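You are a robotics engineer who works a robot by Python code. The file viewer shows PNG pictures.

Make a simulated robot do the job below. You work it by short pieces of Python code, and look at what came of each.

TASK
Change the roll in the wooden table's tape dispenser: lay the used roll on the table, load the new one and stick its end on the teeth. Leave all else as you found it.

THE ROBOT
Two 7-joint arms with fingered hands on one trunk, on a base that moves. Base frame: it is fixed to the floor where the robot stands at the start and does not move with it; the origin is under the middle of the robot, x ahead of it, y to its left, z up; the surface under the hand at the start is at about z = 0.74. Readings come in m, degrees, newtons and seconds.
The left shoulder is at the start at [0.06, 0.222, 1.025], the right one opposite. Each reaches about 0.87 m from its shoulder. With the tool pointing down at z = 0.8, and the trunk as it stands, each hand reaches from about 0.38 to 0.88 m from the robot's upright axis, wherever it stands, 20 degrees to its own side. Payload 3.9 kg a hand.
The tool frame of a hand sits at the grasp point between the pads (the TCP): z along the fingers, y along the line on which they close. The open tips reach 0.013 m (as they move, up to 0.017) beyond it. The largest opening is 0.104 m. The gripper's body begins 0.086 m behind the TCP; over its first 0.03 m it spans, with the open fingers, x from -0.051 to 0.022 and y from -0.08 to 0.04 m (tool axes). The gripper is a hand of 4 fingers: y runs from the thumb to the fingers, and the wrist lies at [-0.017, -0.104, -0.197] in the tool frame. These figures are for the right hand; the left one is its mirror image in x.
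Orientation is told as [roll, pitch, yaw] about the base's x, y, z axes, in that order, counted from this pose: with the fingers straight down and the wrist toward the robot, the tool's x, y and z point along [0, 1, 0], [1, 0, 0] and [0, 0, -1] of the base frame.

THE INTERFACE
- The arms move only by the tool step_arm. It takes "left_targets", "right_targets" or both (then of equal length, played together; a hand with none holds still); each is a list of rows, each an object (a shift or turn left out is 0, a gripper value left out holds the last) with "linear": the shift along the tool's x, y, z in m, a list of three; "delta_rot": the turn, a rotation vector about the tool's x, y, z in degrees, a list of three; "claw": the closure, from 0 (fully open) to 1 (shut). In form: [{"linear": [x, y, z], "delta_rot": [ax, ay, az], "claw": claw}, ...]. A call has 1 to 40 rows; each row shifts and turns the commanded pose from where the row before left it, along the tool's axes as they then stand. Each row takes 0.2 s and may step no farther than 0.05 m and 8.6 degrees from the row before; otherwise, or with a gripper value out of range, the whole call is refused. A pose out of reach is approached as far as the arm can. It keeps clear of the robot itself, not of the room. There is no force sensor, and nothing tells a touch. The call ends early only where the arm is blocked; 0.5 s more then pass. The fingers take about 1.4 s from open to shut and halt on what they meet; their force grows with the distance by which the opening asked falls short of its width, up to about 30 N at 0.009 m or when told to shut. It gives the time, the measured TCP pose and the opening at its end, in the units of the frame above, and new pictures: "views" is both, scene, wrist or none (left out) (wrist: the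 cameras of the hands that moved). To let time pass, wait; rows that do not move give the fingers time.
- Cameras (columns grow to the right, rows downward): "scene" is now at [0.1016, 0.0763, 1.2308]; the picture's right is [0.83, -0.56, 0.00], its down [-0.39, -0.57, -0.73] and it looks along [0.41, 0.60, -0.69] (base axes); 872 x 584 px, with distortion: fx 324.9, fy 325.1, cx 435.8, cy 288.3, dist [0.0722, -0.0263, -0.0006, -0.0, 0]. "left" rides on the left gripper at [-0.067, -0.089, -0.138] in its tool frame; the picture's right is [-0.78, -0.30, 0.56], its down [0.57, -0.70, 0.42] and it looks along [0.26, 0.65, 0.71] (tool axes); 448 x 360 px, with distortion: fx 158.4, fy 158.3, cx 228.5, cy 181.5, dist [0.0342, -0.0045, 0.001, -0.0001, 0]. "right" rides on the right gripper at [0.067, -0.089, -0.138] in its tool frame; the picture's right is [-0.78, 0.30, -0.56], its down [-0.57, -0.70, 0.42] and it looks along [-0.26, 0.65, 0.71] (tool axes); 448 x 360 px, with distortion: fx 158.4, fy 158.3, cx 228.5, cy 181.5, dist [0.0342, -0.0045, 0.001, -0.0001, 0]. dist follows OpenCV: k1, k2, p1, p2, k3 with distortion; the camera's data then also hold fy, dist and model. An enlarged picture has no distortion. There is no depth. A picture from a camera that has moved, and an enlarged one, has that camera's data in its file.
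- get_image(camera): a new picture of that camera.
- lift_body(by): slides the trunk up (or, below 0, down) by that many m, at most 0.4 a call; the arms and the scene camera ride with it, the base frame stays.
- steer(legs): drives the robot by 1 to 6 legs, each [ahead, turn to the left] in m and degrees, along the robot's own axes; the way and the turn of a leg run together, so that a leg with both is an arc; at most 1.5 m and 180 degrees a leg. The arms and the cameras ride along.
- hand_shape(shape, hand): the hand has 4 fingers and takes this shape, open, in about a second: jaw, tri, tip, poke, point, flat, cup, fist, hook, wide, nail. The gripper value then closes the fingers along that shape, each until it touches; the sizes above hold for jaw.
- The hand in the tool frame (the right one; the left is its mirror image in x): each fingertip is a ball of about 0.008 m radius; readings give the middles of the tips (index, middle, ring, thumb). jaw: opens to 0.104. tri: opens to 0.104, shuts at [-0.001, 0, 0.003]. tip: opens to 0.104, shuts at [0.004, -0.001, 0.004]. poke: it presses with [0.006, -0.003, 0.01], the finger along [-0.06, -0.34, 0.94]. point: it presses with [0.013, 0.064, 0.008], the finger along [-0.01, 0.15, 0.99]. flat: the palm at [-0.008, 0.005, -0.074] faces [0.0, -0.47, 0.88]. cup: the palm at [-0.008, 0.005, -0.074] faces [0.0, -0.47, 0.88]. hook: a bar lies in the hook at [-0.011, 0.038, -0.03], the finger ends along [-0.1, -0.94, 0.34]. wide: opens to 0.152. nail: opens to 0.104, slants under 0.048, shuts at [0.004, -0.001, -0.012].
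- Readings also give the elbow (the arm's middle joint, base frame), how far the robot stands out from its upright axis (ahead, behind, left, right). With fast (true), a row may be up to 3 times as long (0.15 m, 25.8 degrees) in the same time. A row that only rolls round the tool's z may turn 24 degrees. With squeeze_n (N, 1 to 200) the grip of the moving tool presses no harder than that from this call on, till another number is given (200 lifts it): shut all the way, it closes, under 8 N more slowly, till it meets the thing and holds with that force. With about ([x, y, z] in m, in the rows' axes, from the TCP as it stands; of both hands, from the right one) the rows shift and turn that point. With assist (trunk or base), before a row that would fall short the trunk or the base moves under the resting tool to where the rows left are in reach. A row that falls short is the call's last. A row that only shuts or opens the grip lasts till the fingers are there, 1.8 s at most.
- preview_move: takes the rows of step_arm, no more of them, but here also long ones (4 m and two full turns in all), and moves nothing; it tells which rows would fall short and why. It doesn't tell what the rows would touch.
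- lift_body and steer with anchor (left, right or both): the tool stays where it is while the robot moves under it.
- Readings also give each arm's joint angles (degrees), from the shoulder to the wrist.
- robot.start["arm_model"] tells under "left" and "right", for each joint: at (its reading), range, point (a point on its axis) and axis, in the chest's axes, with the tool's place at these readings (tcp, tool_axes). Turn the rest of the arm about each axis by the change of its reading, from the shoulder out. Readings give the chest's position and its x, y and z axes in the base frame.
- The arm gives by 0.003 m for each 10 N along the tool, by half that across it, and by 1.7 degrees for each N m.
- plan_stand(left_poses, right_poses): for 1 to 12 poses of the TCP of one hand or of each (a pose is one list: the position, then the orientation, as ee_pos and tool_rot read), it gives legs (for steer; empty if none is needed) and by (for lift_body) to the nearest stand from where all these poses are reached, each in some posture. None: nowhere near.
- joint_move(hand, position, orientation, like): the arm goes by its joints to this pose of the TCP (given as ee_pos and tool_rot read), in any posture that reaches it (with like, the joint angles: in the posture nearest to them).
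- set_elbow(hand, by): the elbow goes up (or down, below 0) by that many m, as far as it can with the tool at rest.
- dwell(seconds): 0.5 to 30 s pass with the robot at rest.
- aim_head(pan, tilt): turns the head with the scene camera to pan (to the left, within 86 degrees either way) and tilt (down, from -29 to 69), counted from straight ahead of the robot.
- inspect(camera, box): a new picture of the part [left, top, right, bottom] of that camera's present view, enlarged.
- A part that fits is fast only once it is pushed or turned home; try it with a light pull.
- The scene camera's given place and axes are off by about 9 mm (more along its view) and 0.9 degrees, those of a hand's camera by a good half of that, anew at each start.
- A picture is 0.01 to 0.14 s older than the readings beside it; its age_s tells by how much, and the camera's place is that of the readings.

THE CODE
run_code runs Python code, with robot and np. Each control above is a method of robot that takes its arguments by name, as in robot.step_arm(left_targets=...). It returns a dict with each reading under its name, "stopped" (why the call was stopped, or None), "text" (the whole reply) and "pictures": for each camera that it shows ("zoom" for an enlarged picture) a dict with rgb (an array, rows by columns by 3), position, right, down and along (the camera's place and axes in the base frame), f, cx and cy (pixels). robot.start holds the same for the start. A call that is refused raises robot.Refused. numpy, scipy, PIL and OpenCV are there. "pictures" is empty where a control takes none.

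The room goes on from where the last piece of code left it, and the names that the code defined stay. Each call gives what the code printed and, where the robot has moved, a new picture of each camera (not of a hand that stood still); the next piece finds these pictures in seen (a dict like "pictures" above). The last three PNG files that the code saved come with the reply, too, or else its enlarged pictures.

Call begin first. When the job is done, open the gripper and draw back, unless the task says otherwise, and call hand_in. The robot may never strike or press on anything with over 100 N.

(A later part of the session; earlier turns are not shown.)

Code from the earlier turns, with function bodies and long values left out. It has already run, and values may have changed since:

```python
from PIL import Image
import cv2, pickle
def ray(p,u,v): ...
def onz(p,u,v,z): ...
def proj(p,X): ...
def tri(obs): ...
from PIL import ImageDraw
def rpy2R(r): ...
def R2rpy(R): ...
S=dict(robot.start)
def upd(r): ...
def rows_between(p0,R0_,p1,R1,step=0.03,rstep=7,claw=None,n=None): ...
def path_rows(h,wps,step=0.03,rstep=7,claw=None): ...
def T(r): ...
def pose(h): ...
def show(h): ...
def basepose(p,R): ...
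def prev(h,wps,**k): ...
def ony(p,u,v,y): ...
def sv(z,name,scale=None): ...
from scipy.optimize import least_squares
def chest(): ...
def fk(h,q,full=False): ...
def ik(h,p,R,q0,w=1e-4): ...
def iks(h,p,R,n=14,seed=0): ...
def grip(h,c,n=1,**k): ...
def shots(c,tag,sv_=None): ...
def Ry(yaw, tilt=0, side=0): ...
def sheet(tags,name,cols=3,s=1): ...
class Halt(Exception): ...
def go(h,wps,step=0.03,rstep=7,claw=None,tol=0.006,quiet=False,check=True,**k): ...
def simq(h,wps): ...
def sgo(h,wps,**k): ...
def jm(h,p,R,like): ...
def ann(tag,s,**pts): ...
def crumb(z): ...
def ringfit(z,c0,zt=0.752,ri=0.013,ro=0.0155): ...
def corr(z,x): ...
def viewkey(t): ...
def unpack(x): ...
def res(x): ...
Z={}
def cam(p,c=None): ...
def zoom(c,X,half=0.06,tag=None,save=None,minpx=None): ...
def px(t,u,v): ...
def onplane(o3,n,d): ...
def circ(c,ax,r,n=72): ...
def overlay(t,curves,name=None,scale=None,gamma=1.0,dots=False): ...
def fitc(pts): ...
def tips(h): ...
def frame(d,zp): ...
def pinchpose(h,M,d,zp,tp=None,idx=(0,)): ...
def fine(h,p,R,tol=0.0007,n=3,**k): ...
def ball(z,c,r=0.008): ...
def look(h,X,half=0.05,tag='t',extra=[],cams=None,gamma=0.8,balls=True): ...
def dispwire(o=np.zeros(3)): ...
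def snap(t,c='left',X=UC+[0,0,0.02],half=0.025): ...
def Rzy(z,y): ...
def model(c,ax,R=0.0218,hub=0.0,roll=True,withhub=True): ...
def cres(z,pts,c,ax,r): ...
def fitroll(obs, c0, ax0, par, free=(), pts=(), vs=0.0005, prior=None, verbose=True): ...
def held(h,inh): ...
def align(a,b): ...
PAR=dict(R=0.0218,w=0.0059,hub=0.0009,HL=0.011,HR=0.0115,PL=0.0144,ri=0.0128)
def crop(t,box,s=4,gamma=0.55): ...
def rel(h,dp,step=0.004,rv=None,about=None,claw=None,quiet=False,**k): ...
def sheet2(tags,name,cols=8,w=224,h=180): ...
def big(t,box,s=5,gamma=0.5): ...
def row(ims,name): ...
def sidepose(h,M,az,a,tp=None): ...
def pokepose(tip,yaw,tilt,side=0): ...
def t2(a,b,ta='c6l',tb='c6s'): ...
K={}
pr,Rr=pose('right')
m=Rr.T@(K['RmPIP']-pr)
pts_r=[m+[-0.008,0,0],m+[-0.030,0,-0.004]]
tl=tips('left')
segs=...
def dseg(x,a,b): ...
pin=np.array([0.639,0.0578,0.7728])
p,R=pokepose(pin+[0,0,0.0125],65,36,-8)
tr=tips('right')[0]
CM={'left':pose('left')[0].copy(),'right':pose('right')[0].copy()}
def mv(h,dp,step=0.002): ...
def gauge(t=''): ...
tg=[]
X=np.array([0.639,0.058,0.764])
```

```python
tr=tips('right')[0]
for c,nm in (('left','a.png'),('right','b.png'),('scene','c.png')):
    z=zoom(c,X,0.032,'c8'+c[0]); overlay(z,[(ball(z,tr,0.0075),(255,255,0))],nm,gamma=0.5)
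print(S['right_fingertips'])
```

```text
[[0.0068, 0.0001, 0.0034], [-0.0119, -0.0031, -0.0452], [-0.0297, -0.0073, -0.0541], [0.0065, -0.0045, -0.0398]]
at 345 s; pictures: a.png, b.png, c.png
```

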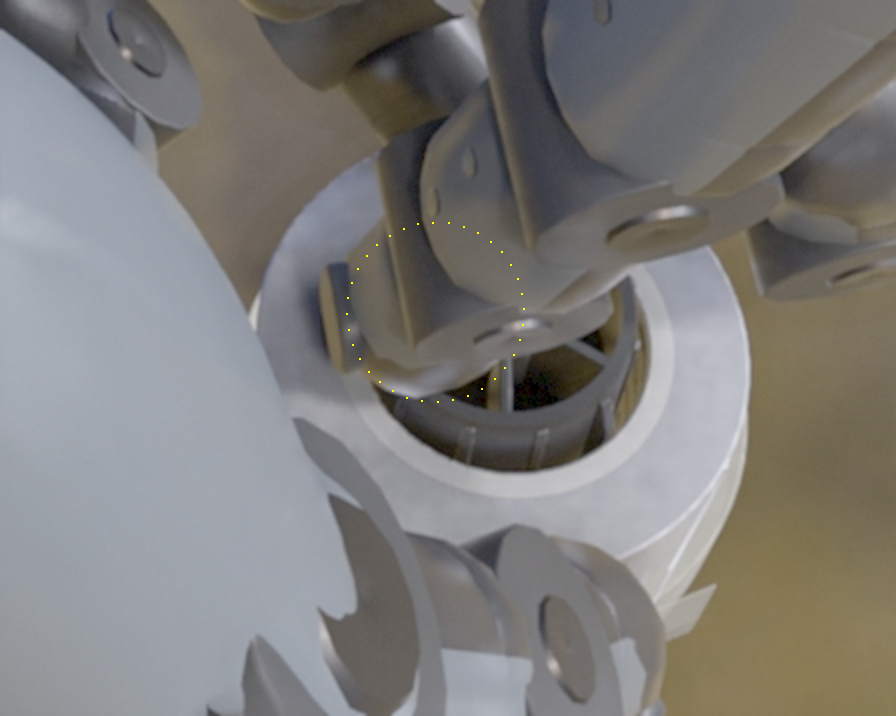

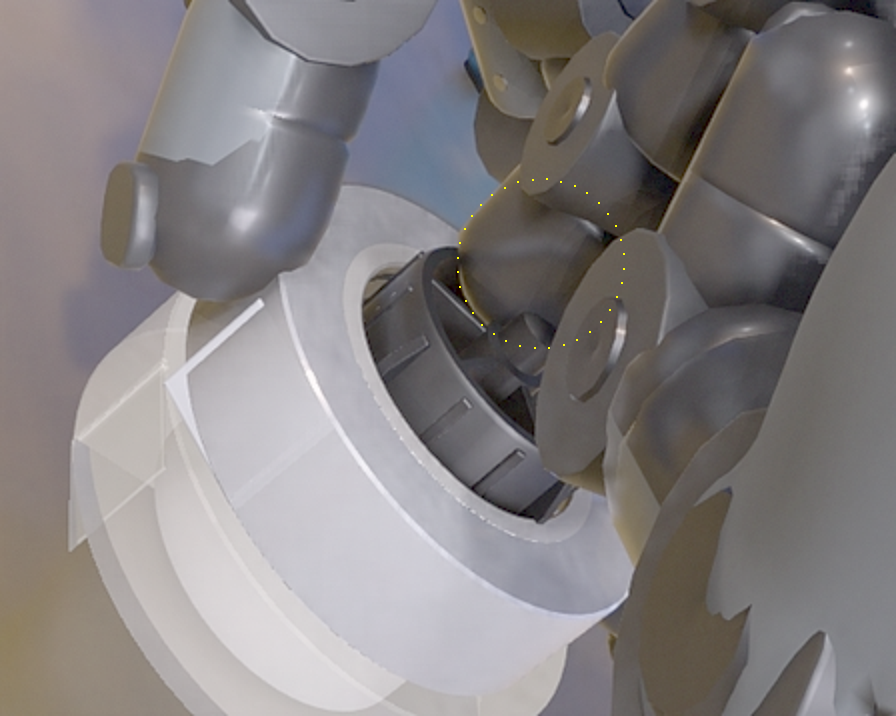

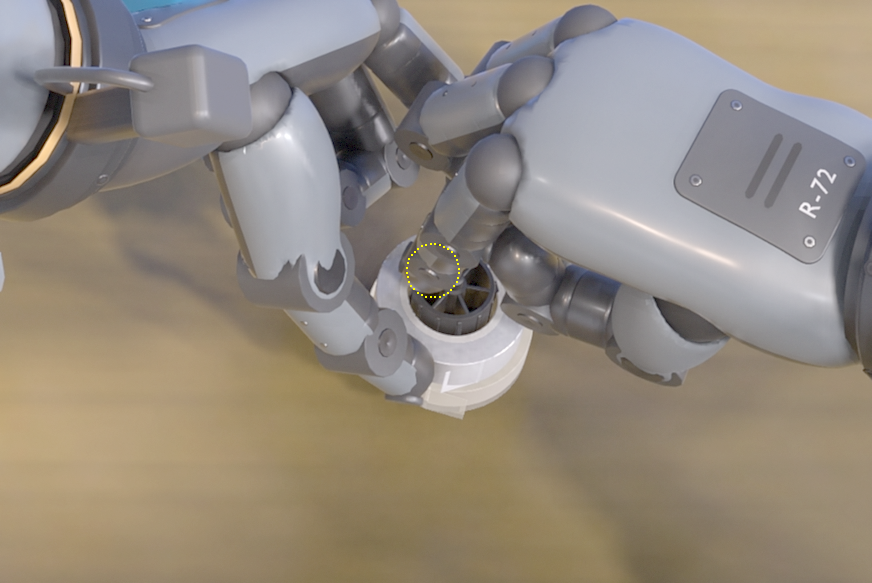

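```python
for t in ['a6_l','e0','e1','e2','e3','e4','e5','e6','e7','a7l','a8l']:
    z=Z[t]; p,R=z['R']; tp=p+R@np.array(z['tipsR'][0]); print(t,p.round(4),tp.round(4),np.round(z['tipsR'][0],4),z['f'] if 'f' in z else '',z['position'].round(4))
ims=[]
def warp(t,ref,Xc,half=0.03,n=440):
    # resample picture t onto the fronto-parallel plane through Xc as seen from ref
    zr=Z[ref]; g=np.linspace(-half,half,n); a,b=np.meshgrid(g,g)
    P=Xc+a.reshape(-1,1)*zr['right']+b.reshape(-1,1)*zr['down']
    uv=proj(Z[t],P).astype(np.float32).reshape(n,n,2)
    im=cv2.remap(Z[t]['rgb'],uv[...,0],uv[...,1],cv2.INTER_CUBIC); return (255*(im/255.)**0.6).astype(np.uint8)
import cv2
ts=['a6_l','e0','e1','e2','e3','e4','e7','a7l']
sh=Image.new('RGB',(440*4,880))
for i,t in enumerate(ts):
    im=Image.fromarray(warp(t,'e0',np.array([0.564,0.013,0.764]),0.026)); d=ImageDraw.Draw(im); d.text((3,3),t,fill=(255,255,0))
    for k in range(40,440,40):
        for l in range(40,440,40): d.point((k,l),fill=(255,0,0)); d.point((k+1,l),fill=(255,0,0))
    sh.paste(im,(440*(i%4),440*(i//4)))
sh.save('a.png')
```

```text
a6_l [0.5696 0.0063 0.787 ] [0.5633 0.0095 0.784 ] [ 0.007  -0.0002  0.0031] 1096.9 [0.4954 0.2682 0.8717]
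e0 [0.569  0.0088 0.7835] [0.5626 0.0125 0.7804] [0.0073 0.0001 0.0033] 1117.2 [0.4952 0.2682 0.8716]
e1 [0.5687 0.0091 0.7826] [0.5633 0.0142 0.7789] [0.0068 0.0015 0.0045] 1117.2 [0.4952 0.2682 0.8716]
e2 [0.5677 0.0093 0.7814] [0.5623 0.0147 0.7789] [0.0069 0.0022 0.0035] 1096.9 [0.495  0.2682 0.8717]
e3 [0.5689 0.0091 0.7831] [0.5624 0.0129 0.7801] [0.0074 0.0003 0.0033] 1096.9 [0.4949 0.2684 0.8717]
e4 [0.5689 0.0092 0.7829] [0.5624 0.013  0.7799] [0.0074 0.0003 0.0033] 1117.2 [0.4931 0.2686 0.8721]
e5 [0.5692 0.0091 0.7826] [0.5627 0.0129 0.7796] [0.0074 0.0003 0.0033] 1117.2 [0.493  0.2687 0.8721]
e6 [0.569  0.0101 0.7812] [0.5625 0.014  0.7782] [0.0074 0.0003 0.0033] 1117.2 [0.4928 0.2685 0.8722]
e7 [0.5687 0.0099 0.7808] [0.5627 0.0122 0.7776] [ 0.0064 -0.001   0.003 ] 1117.2 [0.4928 0.2685 0.8723]
a7l [0.5693 0.0083 0.793 ] [0.5629 0.0116 0.7914] [0.0072 0.0003 0.0018] 1117.2 [0.4944 0.2693 0.8736]
a8l [ 0.5676 -0.0013  0.8107] [0.5611 0.002  0.8091] [0.0072 0.0003 0.0018] 1117.2 [0.4943 0.2693 0.8736]
at 345 s; pictures: a.png
```

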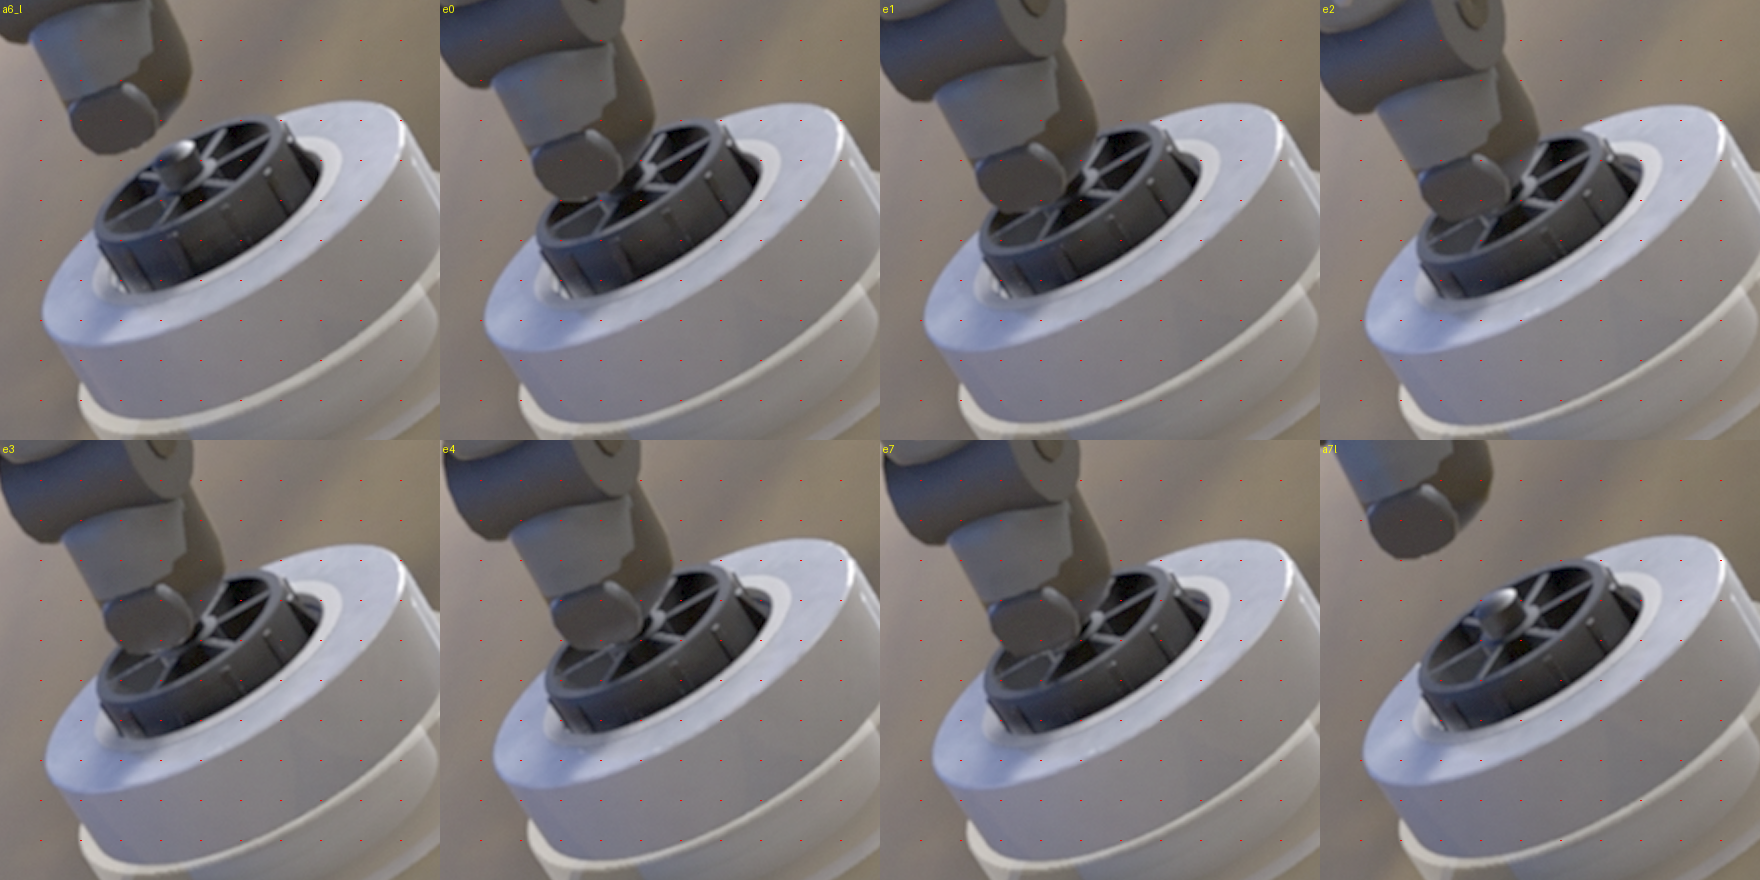

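```python
obs=[('c8r','w','R',[(279,272),(292,335),(330,415),(400,500),(480,570),(560,608),(610,610),(345,185),(400,194),(450,225)]),
('c8r','hub+HL','HR',[(425,255),(422,290),(432,340),(462,390),(505,432),(535,450)]),
('c8l','w','R',[(258,320),(275,240),(330,185),(375,157),(710,248),(740,310),(750,390),(735,450),(690,510),(625,555)]),
('c8l','hub+HL','HR',[(440,402),(500,423),(560,415),(610,385),(634,330),(632,280)])]
c,ax,p=fitroll(obs,[0.639,0.055,0.76],[0,0,1],PAR,free=('hub',))
c1,ax1,p1=fitroll([obs[0],obs[2]],[0.639,0.055,0.76],[0,0,1],PAR)
c2,ax2,p2=fitroll([obs[1],obs[3]],[0.639,0.055,0.76],[0,0,1],dict(PAR,hub=0))
print(tips('left'))
overlay('c8l',model(c,ax,0.0222,p['hub']),'a.png',gamma=0.6); overlay('c8r',model(c,ax,0.0222,p['hub']),'b.png',gamma=0.6)
```

```text
c [0.6382 0.054  0.7593] ax [-0.0301 -0.0818  0.9962] {'hub': np.float64(0.09)} rms 1.98 sd [0.47 0.46 0.43 0.41 0.24 0.12] {'c8l': array([ 0.3, -0.5,  0. ]), 'c8r': array([-0.3,  0.5, -0. ])}
c [0.6378 0.0538 0.7596] ax [-0.0434 -0.0692  0.9967] {} rms 1.28 sd [0.5  0.41 0.44 0.39 0.23] {'c8l': array([ 0.5, -0.2, -0.2]), 'c8r': array([-0.5,  0.2,  0.2])}
c [0.6393 0.0543 0.7603] ax [-0.1045 -0.0981  0.9897] {} rms 0.85 sd [0.59 0.56 0.76 1.22 1.66] {'c8l': array([ 0.4, -0.2,  0.4]), 'c8r': array([-0.4,  0.2, -0.4])}
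[[0.6598 0.0414 0.7643]
 [0.6555 0.0973 0.8065]
 [0.6606 0.1174 0.8023]
 [0.6128 0.0675 0.7676]]
at 345 s; pictures: a.png, b.png
```

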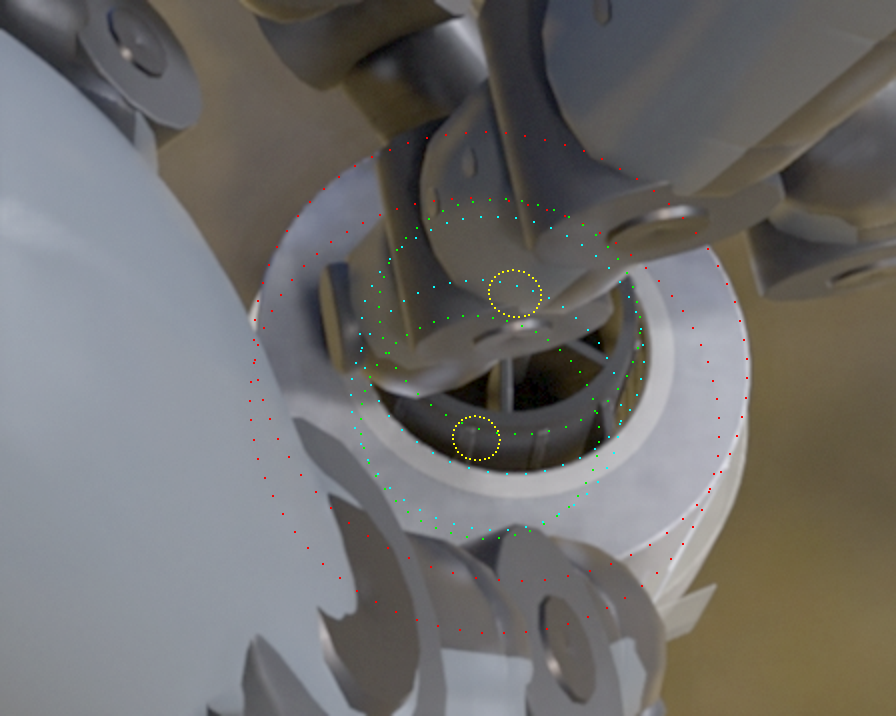

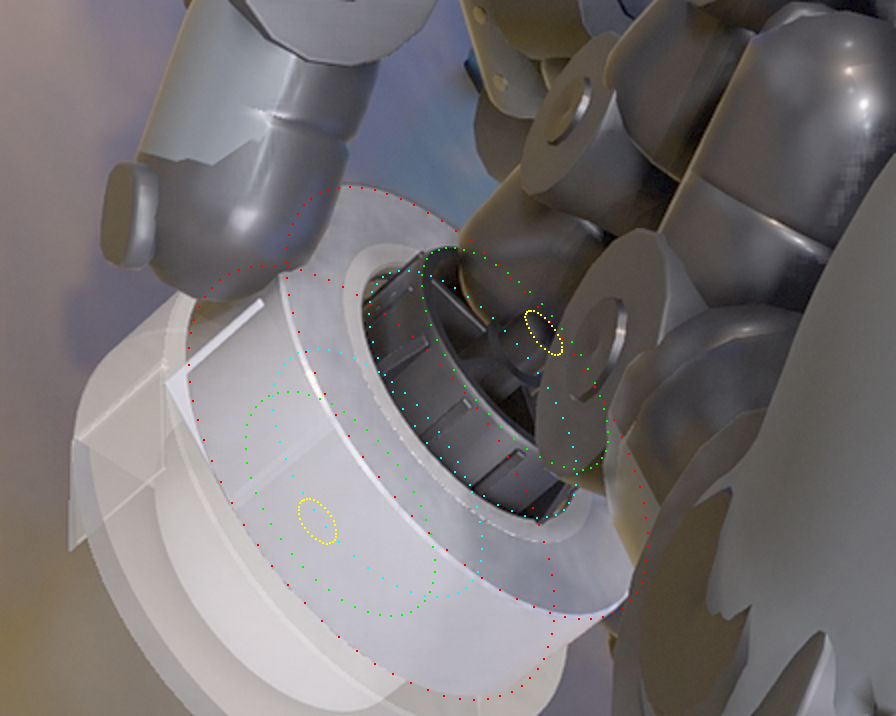

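```python
mv('right',[0,0,0.003]); mv('left',[0,0,-0.003]); gauge()
mv('right',[0,0.001,0.009]); mv('left',[0,0,-0.002]); gauge()
for t in ('w6_l','e8'):
    z=Z[t]; p,R=z['R']; print(t,(p+np.array(z['tipsR'])@R.T).round(4))
row([overlay('w6_l',[],gamma=0.6),overlay('e8',[],gamma=0.6)],'a.png')
row([overlay('w6_r',[],gamma=0.6),overlay('w4_l',[],gamma=0.6)],'b.png')
z=zoom('right',X,0.032,'c9r'); overlay(z,[],'c.png',gamma=0.6)
```

```text
L [0.2 0.2 0.2] z 0.7652 tips [0.7634 0.7656] | R [ 0.6 -1.8 -1.1] tip [0.639  0.0606 0.7776]
 L [-0.9 -2.2 -0.6] z 0.764 tips [0.7622 0.7644] | R [-1.4 -0.9  1. ] tip [0.6408 0.0604 0.7837]
w6_l [[0.6462 0.0451 0.7699]
 [0.6637 0.0349 0.77  ]
 [0.6685 0.0017 0.8271]
 [0.6342 0.0046 0.7699]]
e8 [[0.6466 0.0475 0.7669]
 [0.6633 0.0359 0.7683]
 [0.6685 0.0054 0.8309]
 [0.6354 0.0072 0.7679]]
at 349 s; pictures: scene, right, a.png, b.png, c.png
```

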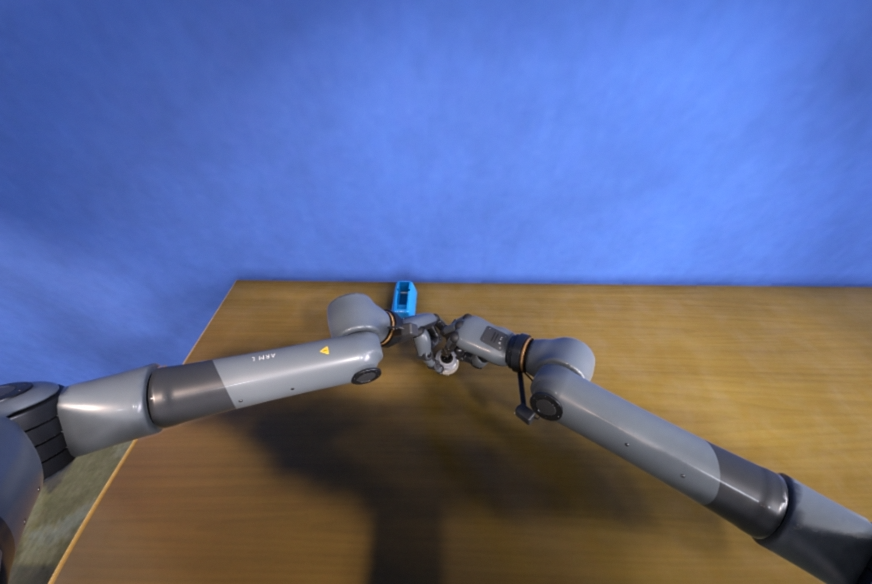

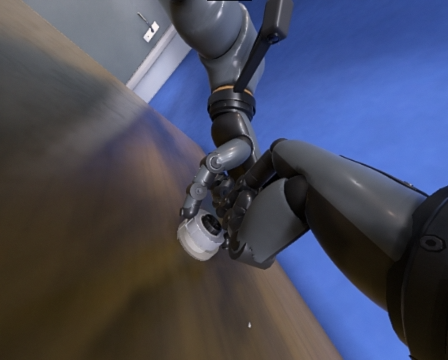

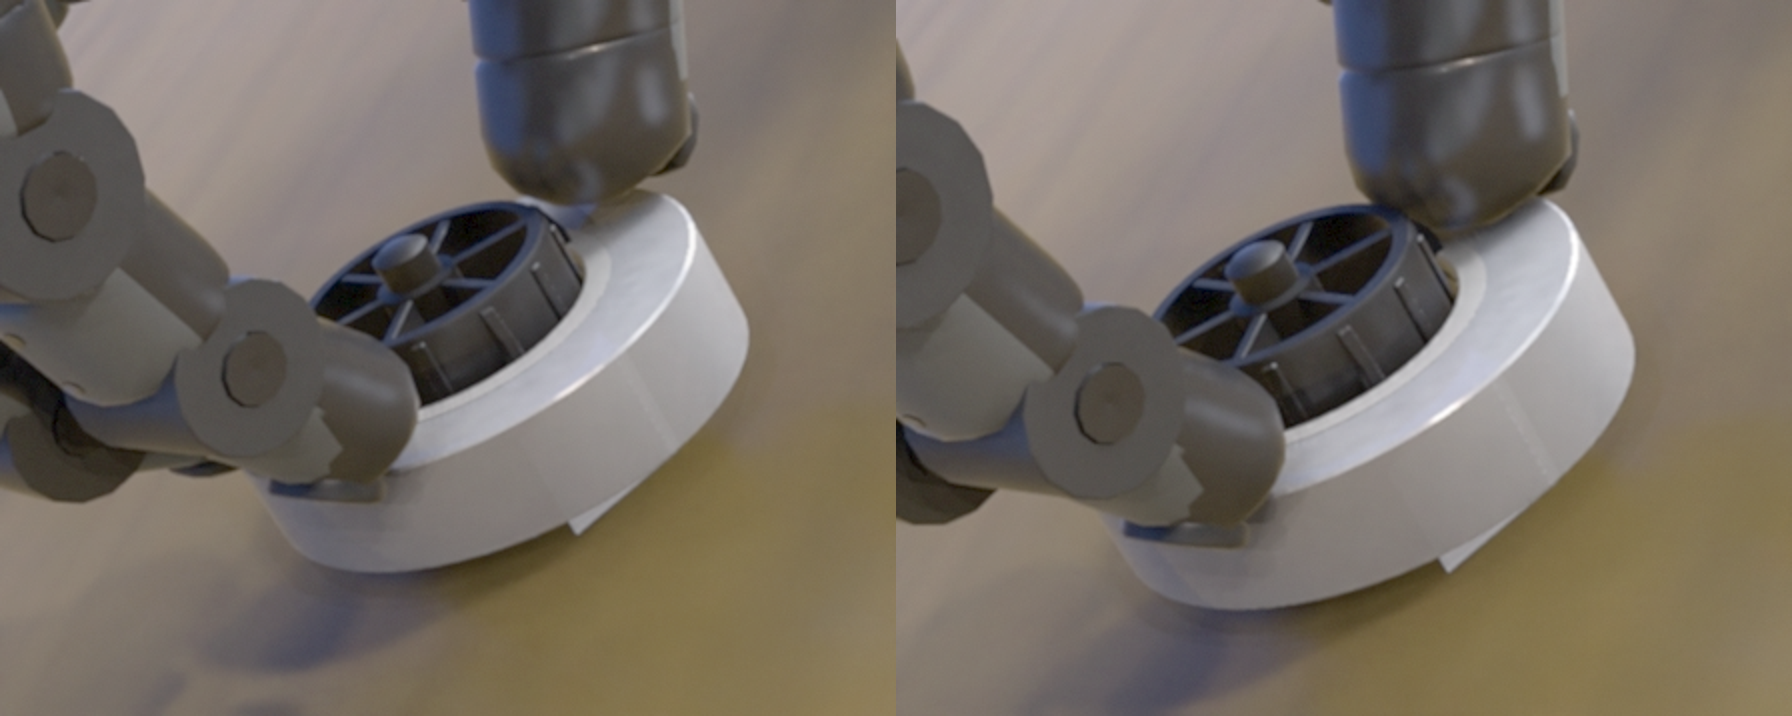

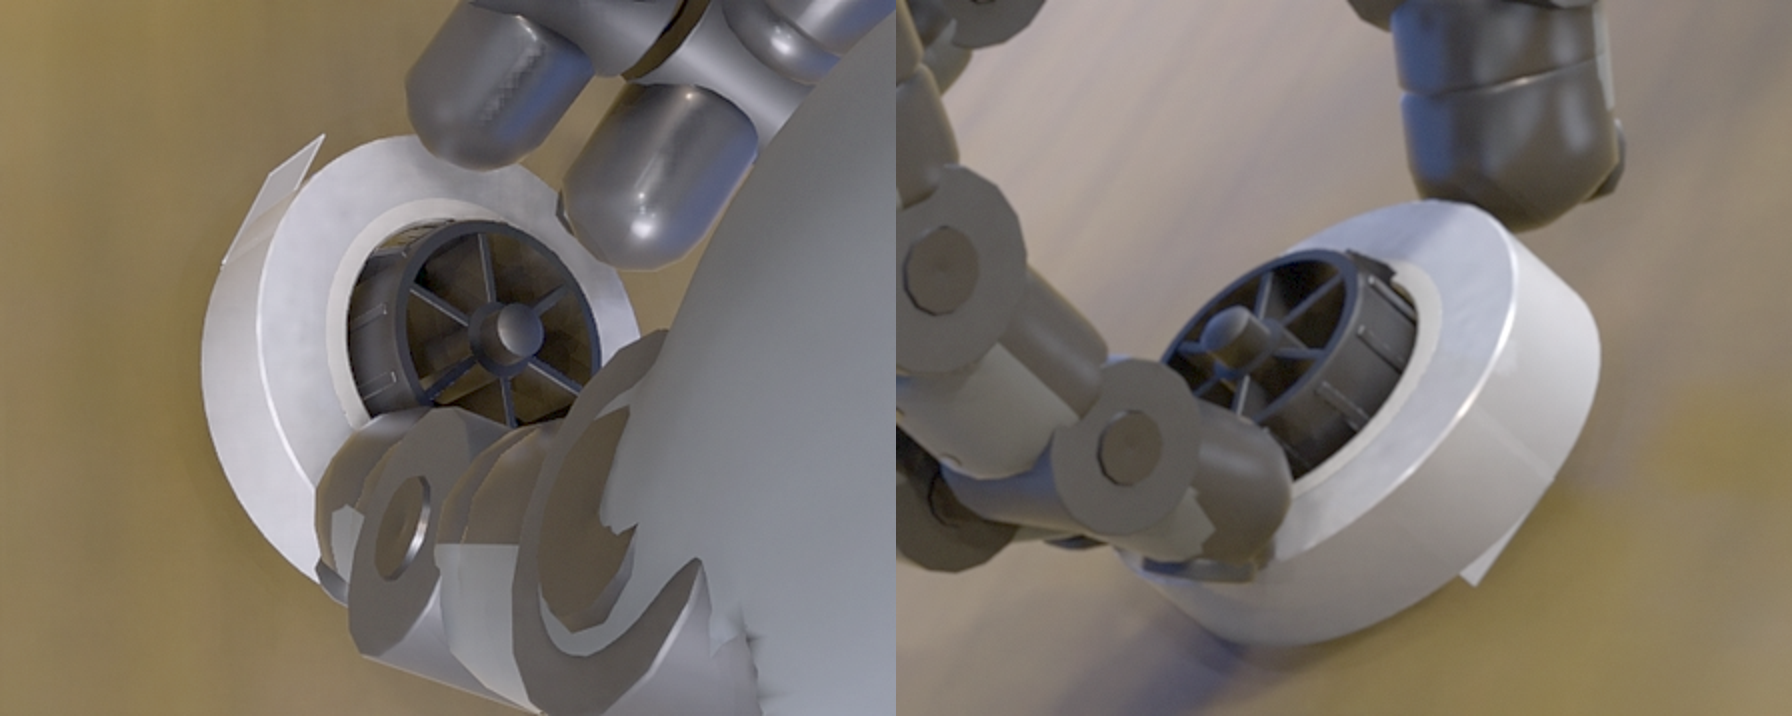

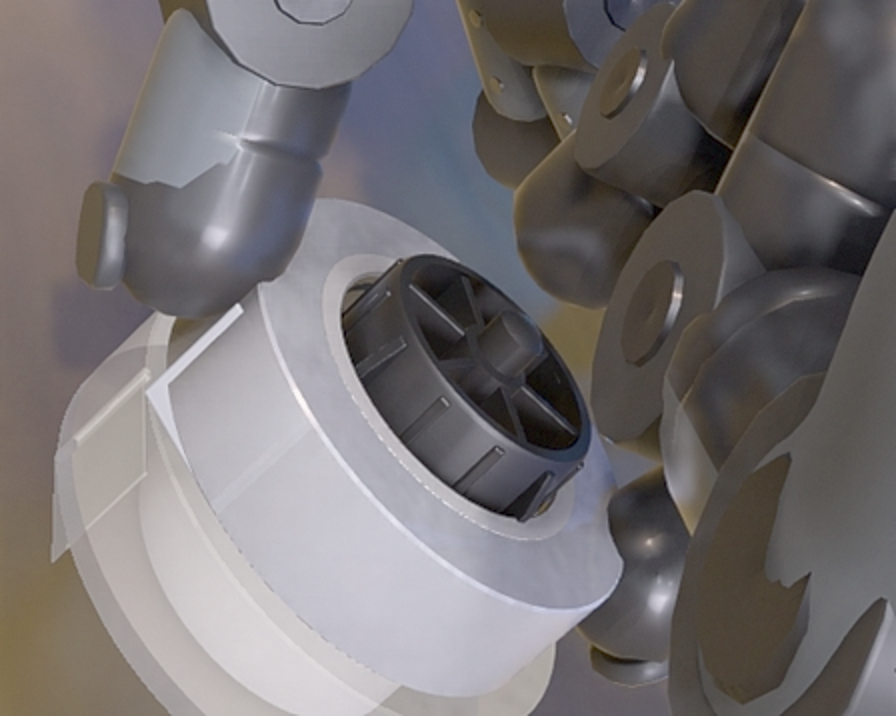

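```python
def ballfit(obs,h,c0,r=None):
    key='R' if h=='right' else 'L'
    def f(x):
        out=[]
        for t,pts in obs:
            p,R=Z[t][key]; c=p+R@(c0+x[:3]*1e-3)
            for u,v in pts:
                o,d=ray(*px(t,u,v)); d=d/np.linalg.norm(d); w=c-o; out.append((np.linalg.norm(w-d*(w@d))*1e3-(r or x[3]))/0.2)
        return np.r_[out,x[:3]/3,(x[3]-7.5)/1]
    s=least_squares(f,[0,0,0,7.5]); sd=np.sqrt(np.diag(np.linalg.inv(s.jac.T@s.jac))); print('ball',(c0*1e3+s.x[:3]).round(2),'r',s.x[3].round(2),'sd',sd.round(2),'rms',np.sqrt(np.mean(s.fun**2)).round(2)); return c0+s.x[:3]*1e-3,s.x[3]*1e-3
row([crop('c6r',[300,480,500,680],6,0.5),crop('c6l',[640,360,840,560],6,0.5),crop('c9r',[480,130,700,330],6,0.5)],'a.png')
print(Z['c6r']['tipsR'][0],Z['c9r']['tipsR'][0])
```

```text
[0.0072, 0.0003, 0.0018] [0.0069, -0.0006, 0.0038]
at 349 s; pictures: a.png
```

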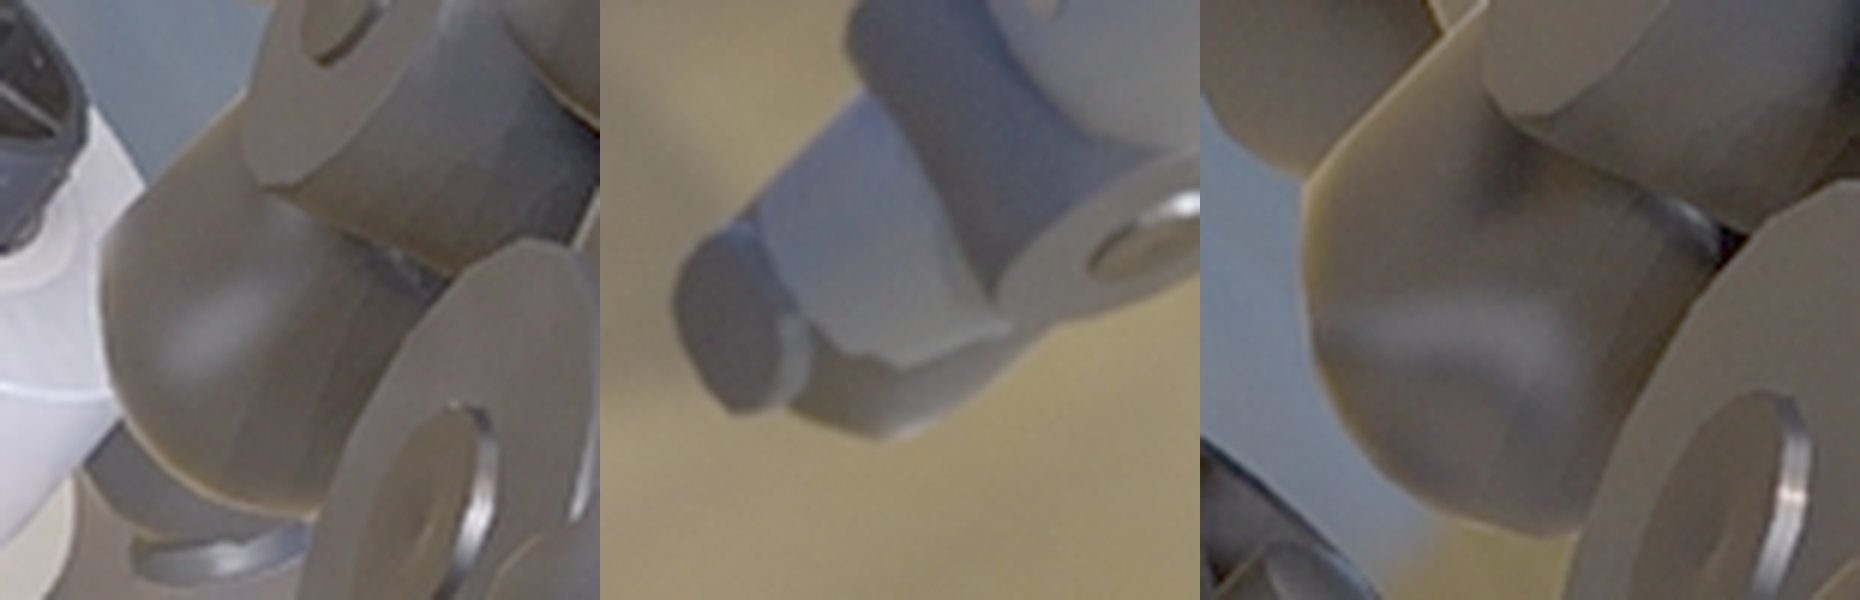

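```python
b1,r1=ballfit([('c6r',[(334,565),(334,585),(339,612),(355,636),(375,647),(400,652)]),('c6l',[(703,497),(737,506),(760,495)])],'right',np.array([0.0072,0.0003,0.0018]))
b2,r2=ballfit([('c9r',[(515,192),(515,230),(520,253),(540,287),(565,301),(595,308)])],'right',b1)
mv('left',[0,0,-0.0012]); grip('left',0.5,n=1); show('left')
mv('right',[-0.006,-0.014,0.004],0.006)
for c,nm in (('left','a.png'),('right','b.png'),('scene','c.png')):
    z=zoom(c,X,0.032,'f0'+c[0]); pr,Rr=pose('right'); overlay(z,[(ball(z,pr+Rr@b1,r1),(255,255,0))],nm,gamma=0.6)
print(S['right_fingertips'][0])
```

```text
ball [8.32 2.81 3.3 ] r 7.86 sd [0.21 0.32 0.38 0.35] rms 0.77
ball [ 6.76 -0.81  4.46] r 8.02 sd [1.02 1.49 2.42 0.44] rms 0.65
left pos [0.6415 0.0614 0.7625] rpy [-34.6   5.6 -21.1] gap 0.0531 q [42.0, 50.7, -69.1, 111.9, 48.5, -35.5, 65.7] elbow [0.4001 0.4875 0.9925] t 350.8
[0.0069, -0.0006, 0.0038]
at 352 s; pictures: scene, right, left, a.png, b.png, c.png
```

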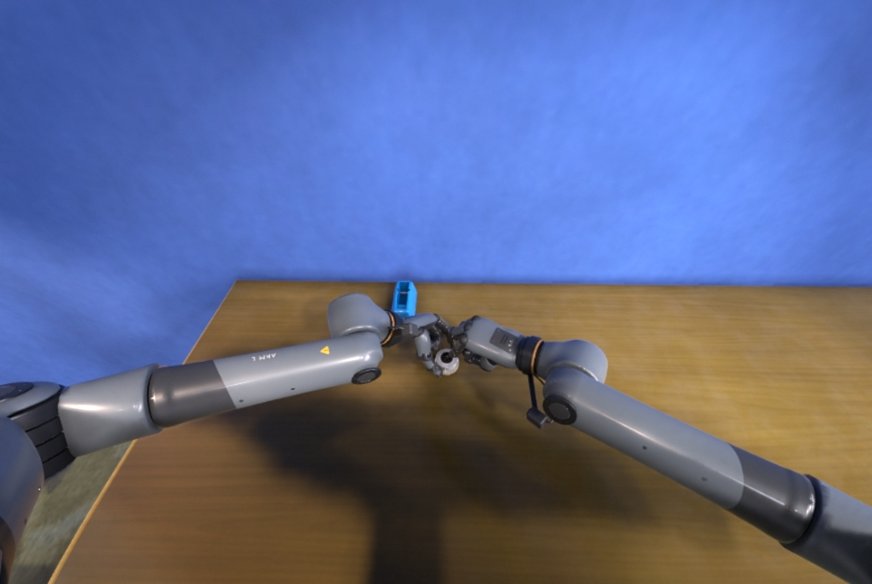

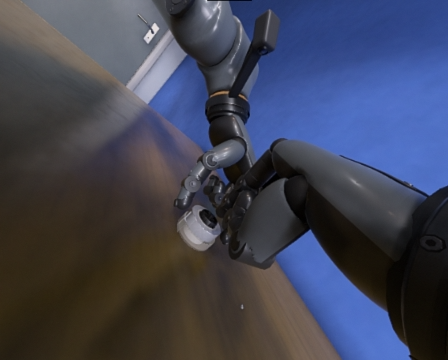

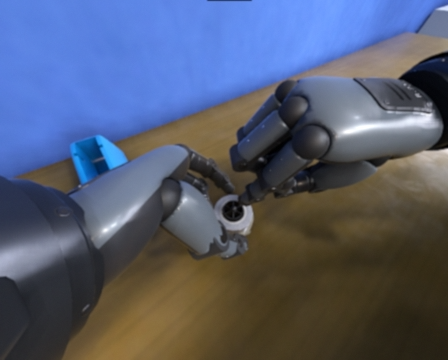

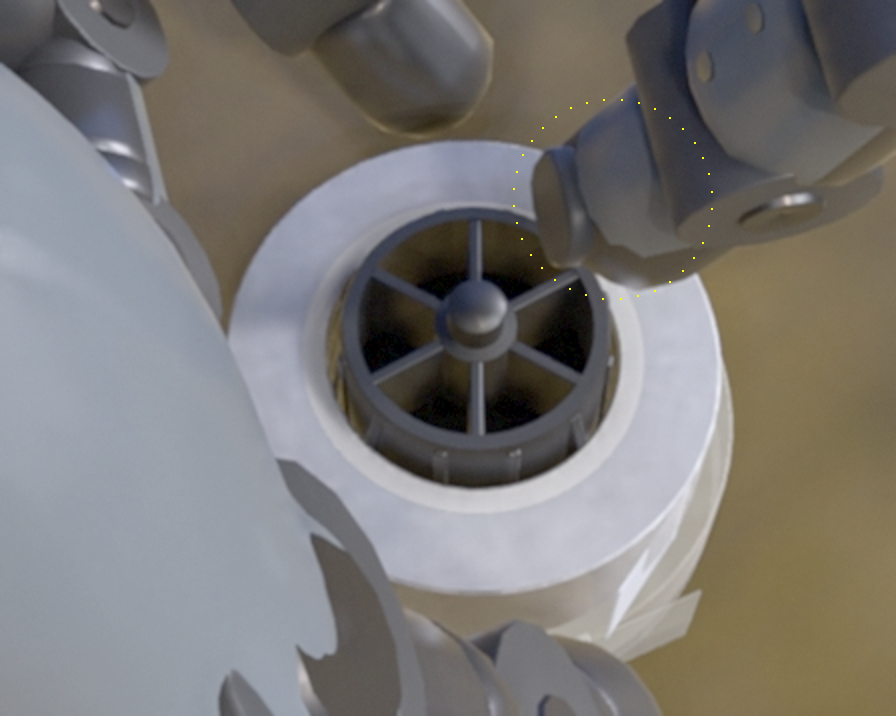

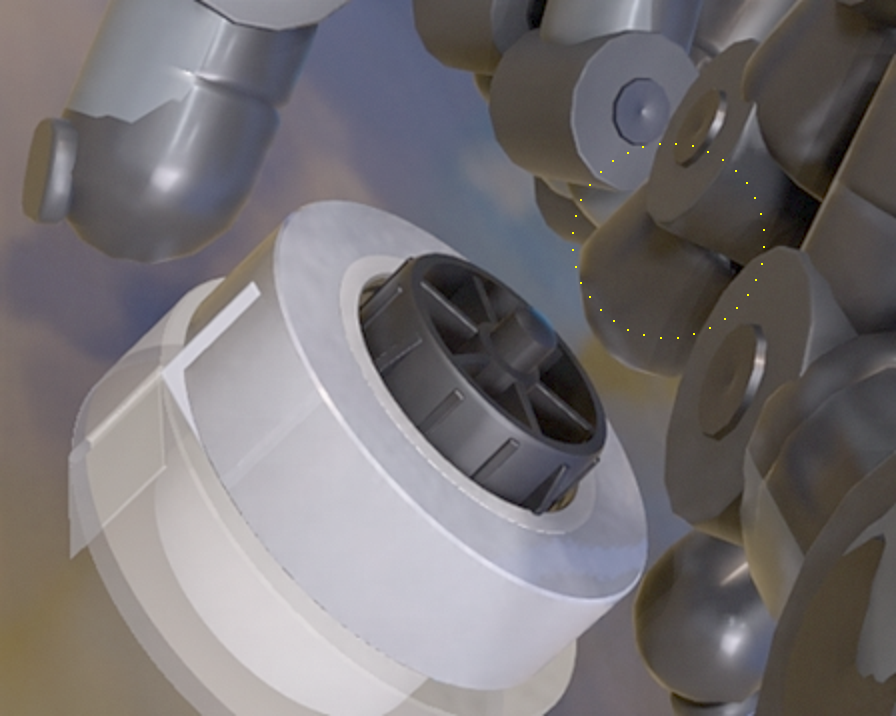

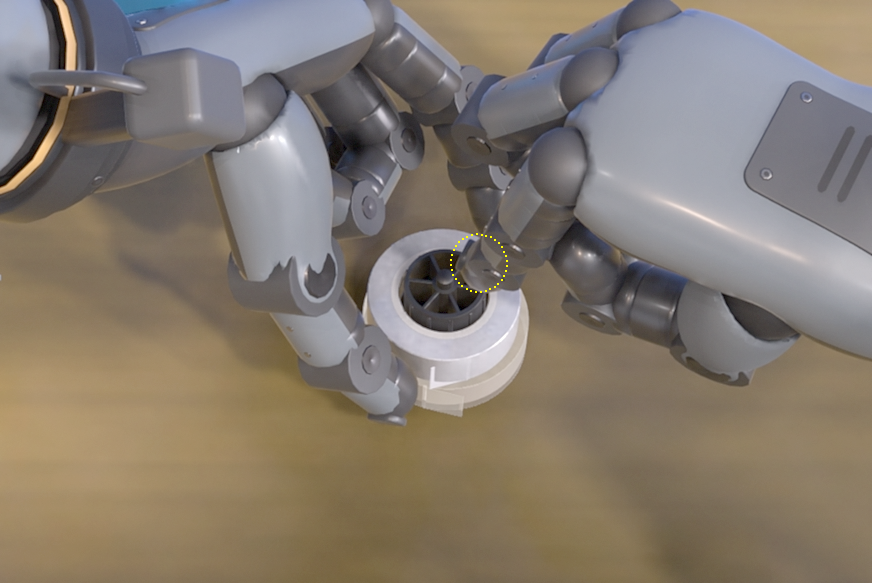

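```python
b3,r3=ballfit([('f0r',[(580,258),(581,295),(588,322),(612,355),(640,371),(668,377)]),('f0l',[(597,273),(640,290),(680,279)])],'right',b2,r=7.9)
pin,e=tri([px('f0l',477,306),px('f0r',536,328),px('f0s',445,277)]); print(pin,e)
print(onz(*px('f0l',477,306),0.7726),onz(*px('f0r',536,328),0.7726))
pr,Rr=pose('right'); p0r,R0r=Z['f0r']['R']; bw=p0r+R0r@b3; print('ball',bw)
d=pin+[0,0,0.0105]-bw; print(d)
mv('right',[d[0],d[1],0],0.004); mv('right',[0,0,d[2]],0.002)
CM['right']=pose('right')[0].copy()
pr,Rr=pose('right')
for c,nm in (('left','a.png'),('right','b.png')):
    z=zoom(c,X,0.032,'f1'+c[0]); overlay(z,[(ball(z,pr+Rr@b3,0.0079),(255,255,0)),([pin],(255,0,0)),([pin+[0,0,0.0105]],(0,255,0))],nm,gamma=0.6)
print(pr+Rr@b3)
```

```text
ball [ 6.99 -0.22  2.52] r 7.5 sd [0.16 0.18 0.3  1.  ] rms 0.66
[0.6394 0.056  0.7725] [0.00048400421865012953, 0.00033619684409961825, 0.0005230072617841527]
[0.6389 0.0558 0.7726] [0.6395 0.0556 0.7726]
ball [0.6329 0.0445 0.7892]
[ 0.0065  0.0115 -0.0061]
[0.6389 0.0564 0.7842]
at 354 s; pictures: scene, right, a.png, b.png
```

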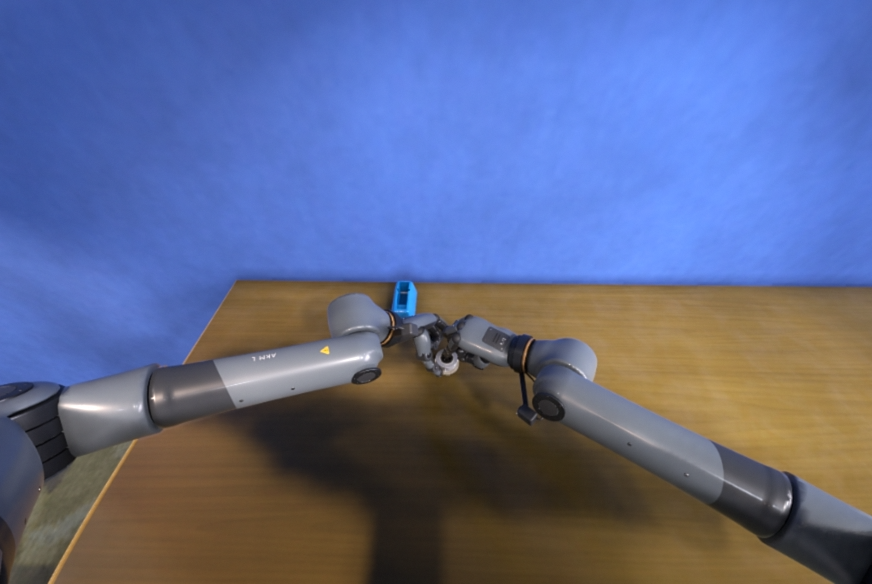

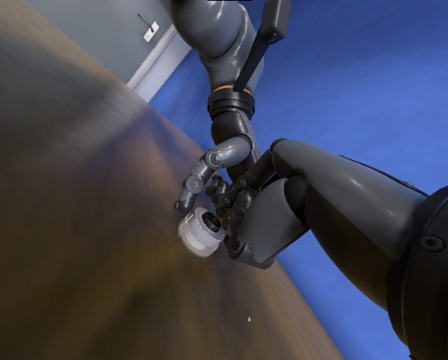

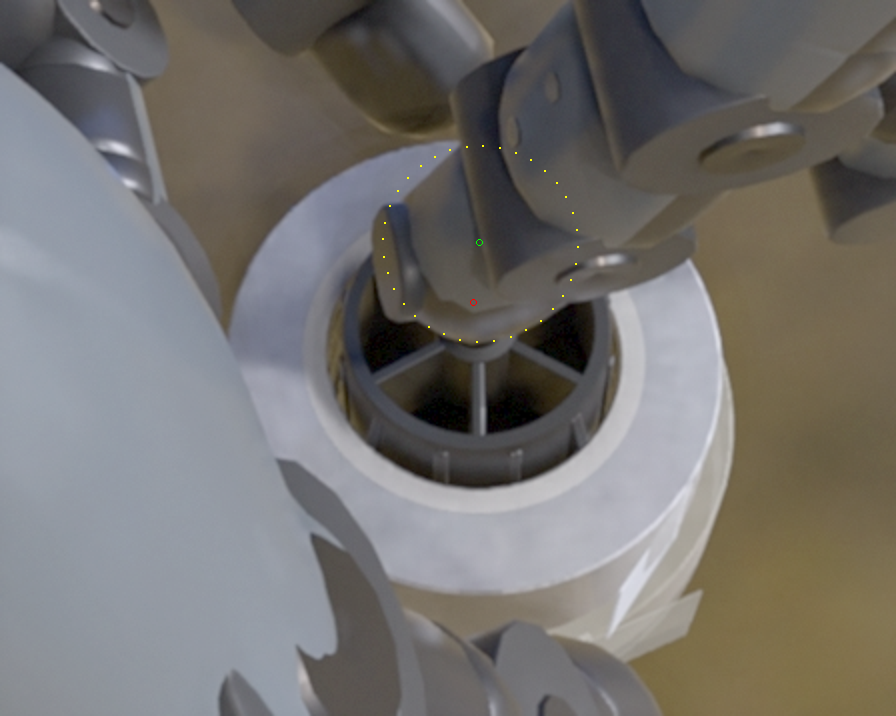

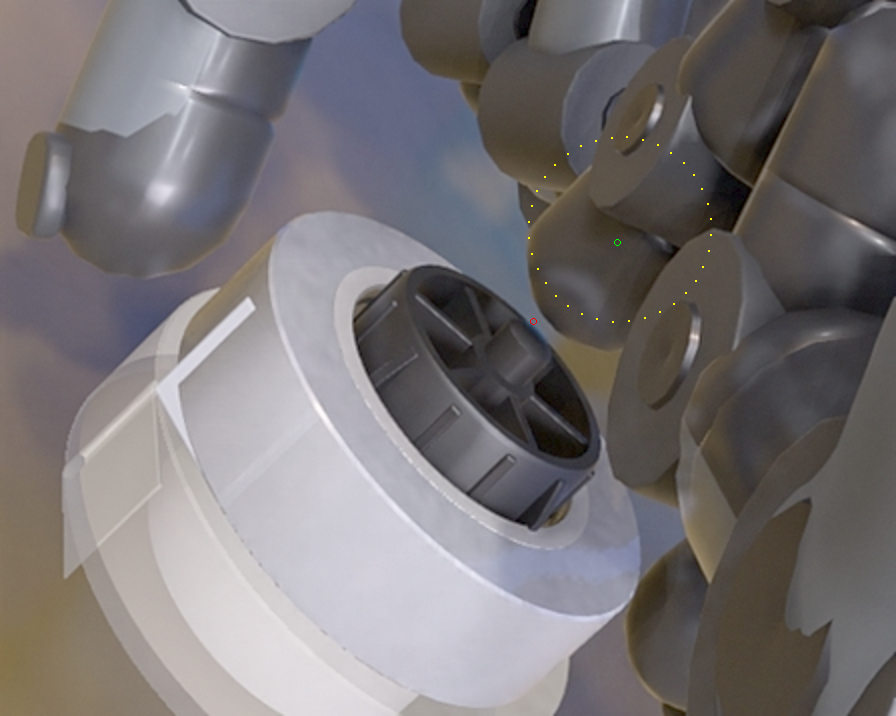

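```python
def gr(t=''):
    print(t,'R give',np.round((CM['right']-pose('right')[0])*1e3,1),'tip',tips('right')[0].round(4))
def sheetg(tags,name,cols=3,gamma=0.6):
    rows=(len(tags)+cols-1)//cols; sh=Image.new('RGB',(448*cols,360*rows))
    for i,t in enumerate(tags):
        im=Image.fromarray((255*(Z[t]['rgb']/255.)**gamma).astype(np.uint8)).resize((448,360)); ImageDraw.Draw(im).text((3,3),t,fill=(255,255,0)); sh.paste(im,(448*(i%cols),360*(i//cols)))
    sh.save(name)
tg=[]
mv('right',[0,0,-0.003]); gr(); snap('g0','right',X,0.022)
for i in range(5):
    mv('right',[0,0,-0.0015]); gr(); snap('g%d'%(i+1),'right',X,0.022)
sheetg(tg,'a.png',3)
z=zoom('left',X,0.032,'g5l'); overlay(z,[],'b.png',gamma=0.6)
```

```text
R give [-0.5  1.5  0.2] tip [0.6399 0.0552 0.7797]
 R give [0.1 0.7 0.2] tip [0.6392 0.056  0.7782]
 R give [ 0.6  1.3 -1.6] tip [0.639  0.0571 0.7793]
 R give [-0.6  1.1 -0.2] tip [0.6395 0.0563 0.7773]
 R give [-0.8  0.9 -1.6] tip [0.6397 0.0564 0.7772]
 R give [-0.4 -0.2 -4.9] tip [0.64   0.0569 0.7785]
at 358 s; pictures: scene, right, a.png, b.png
```

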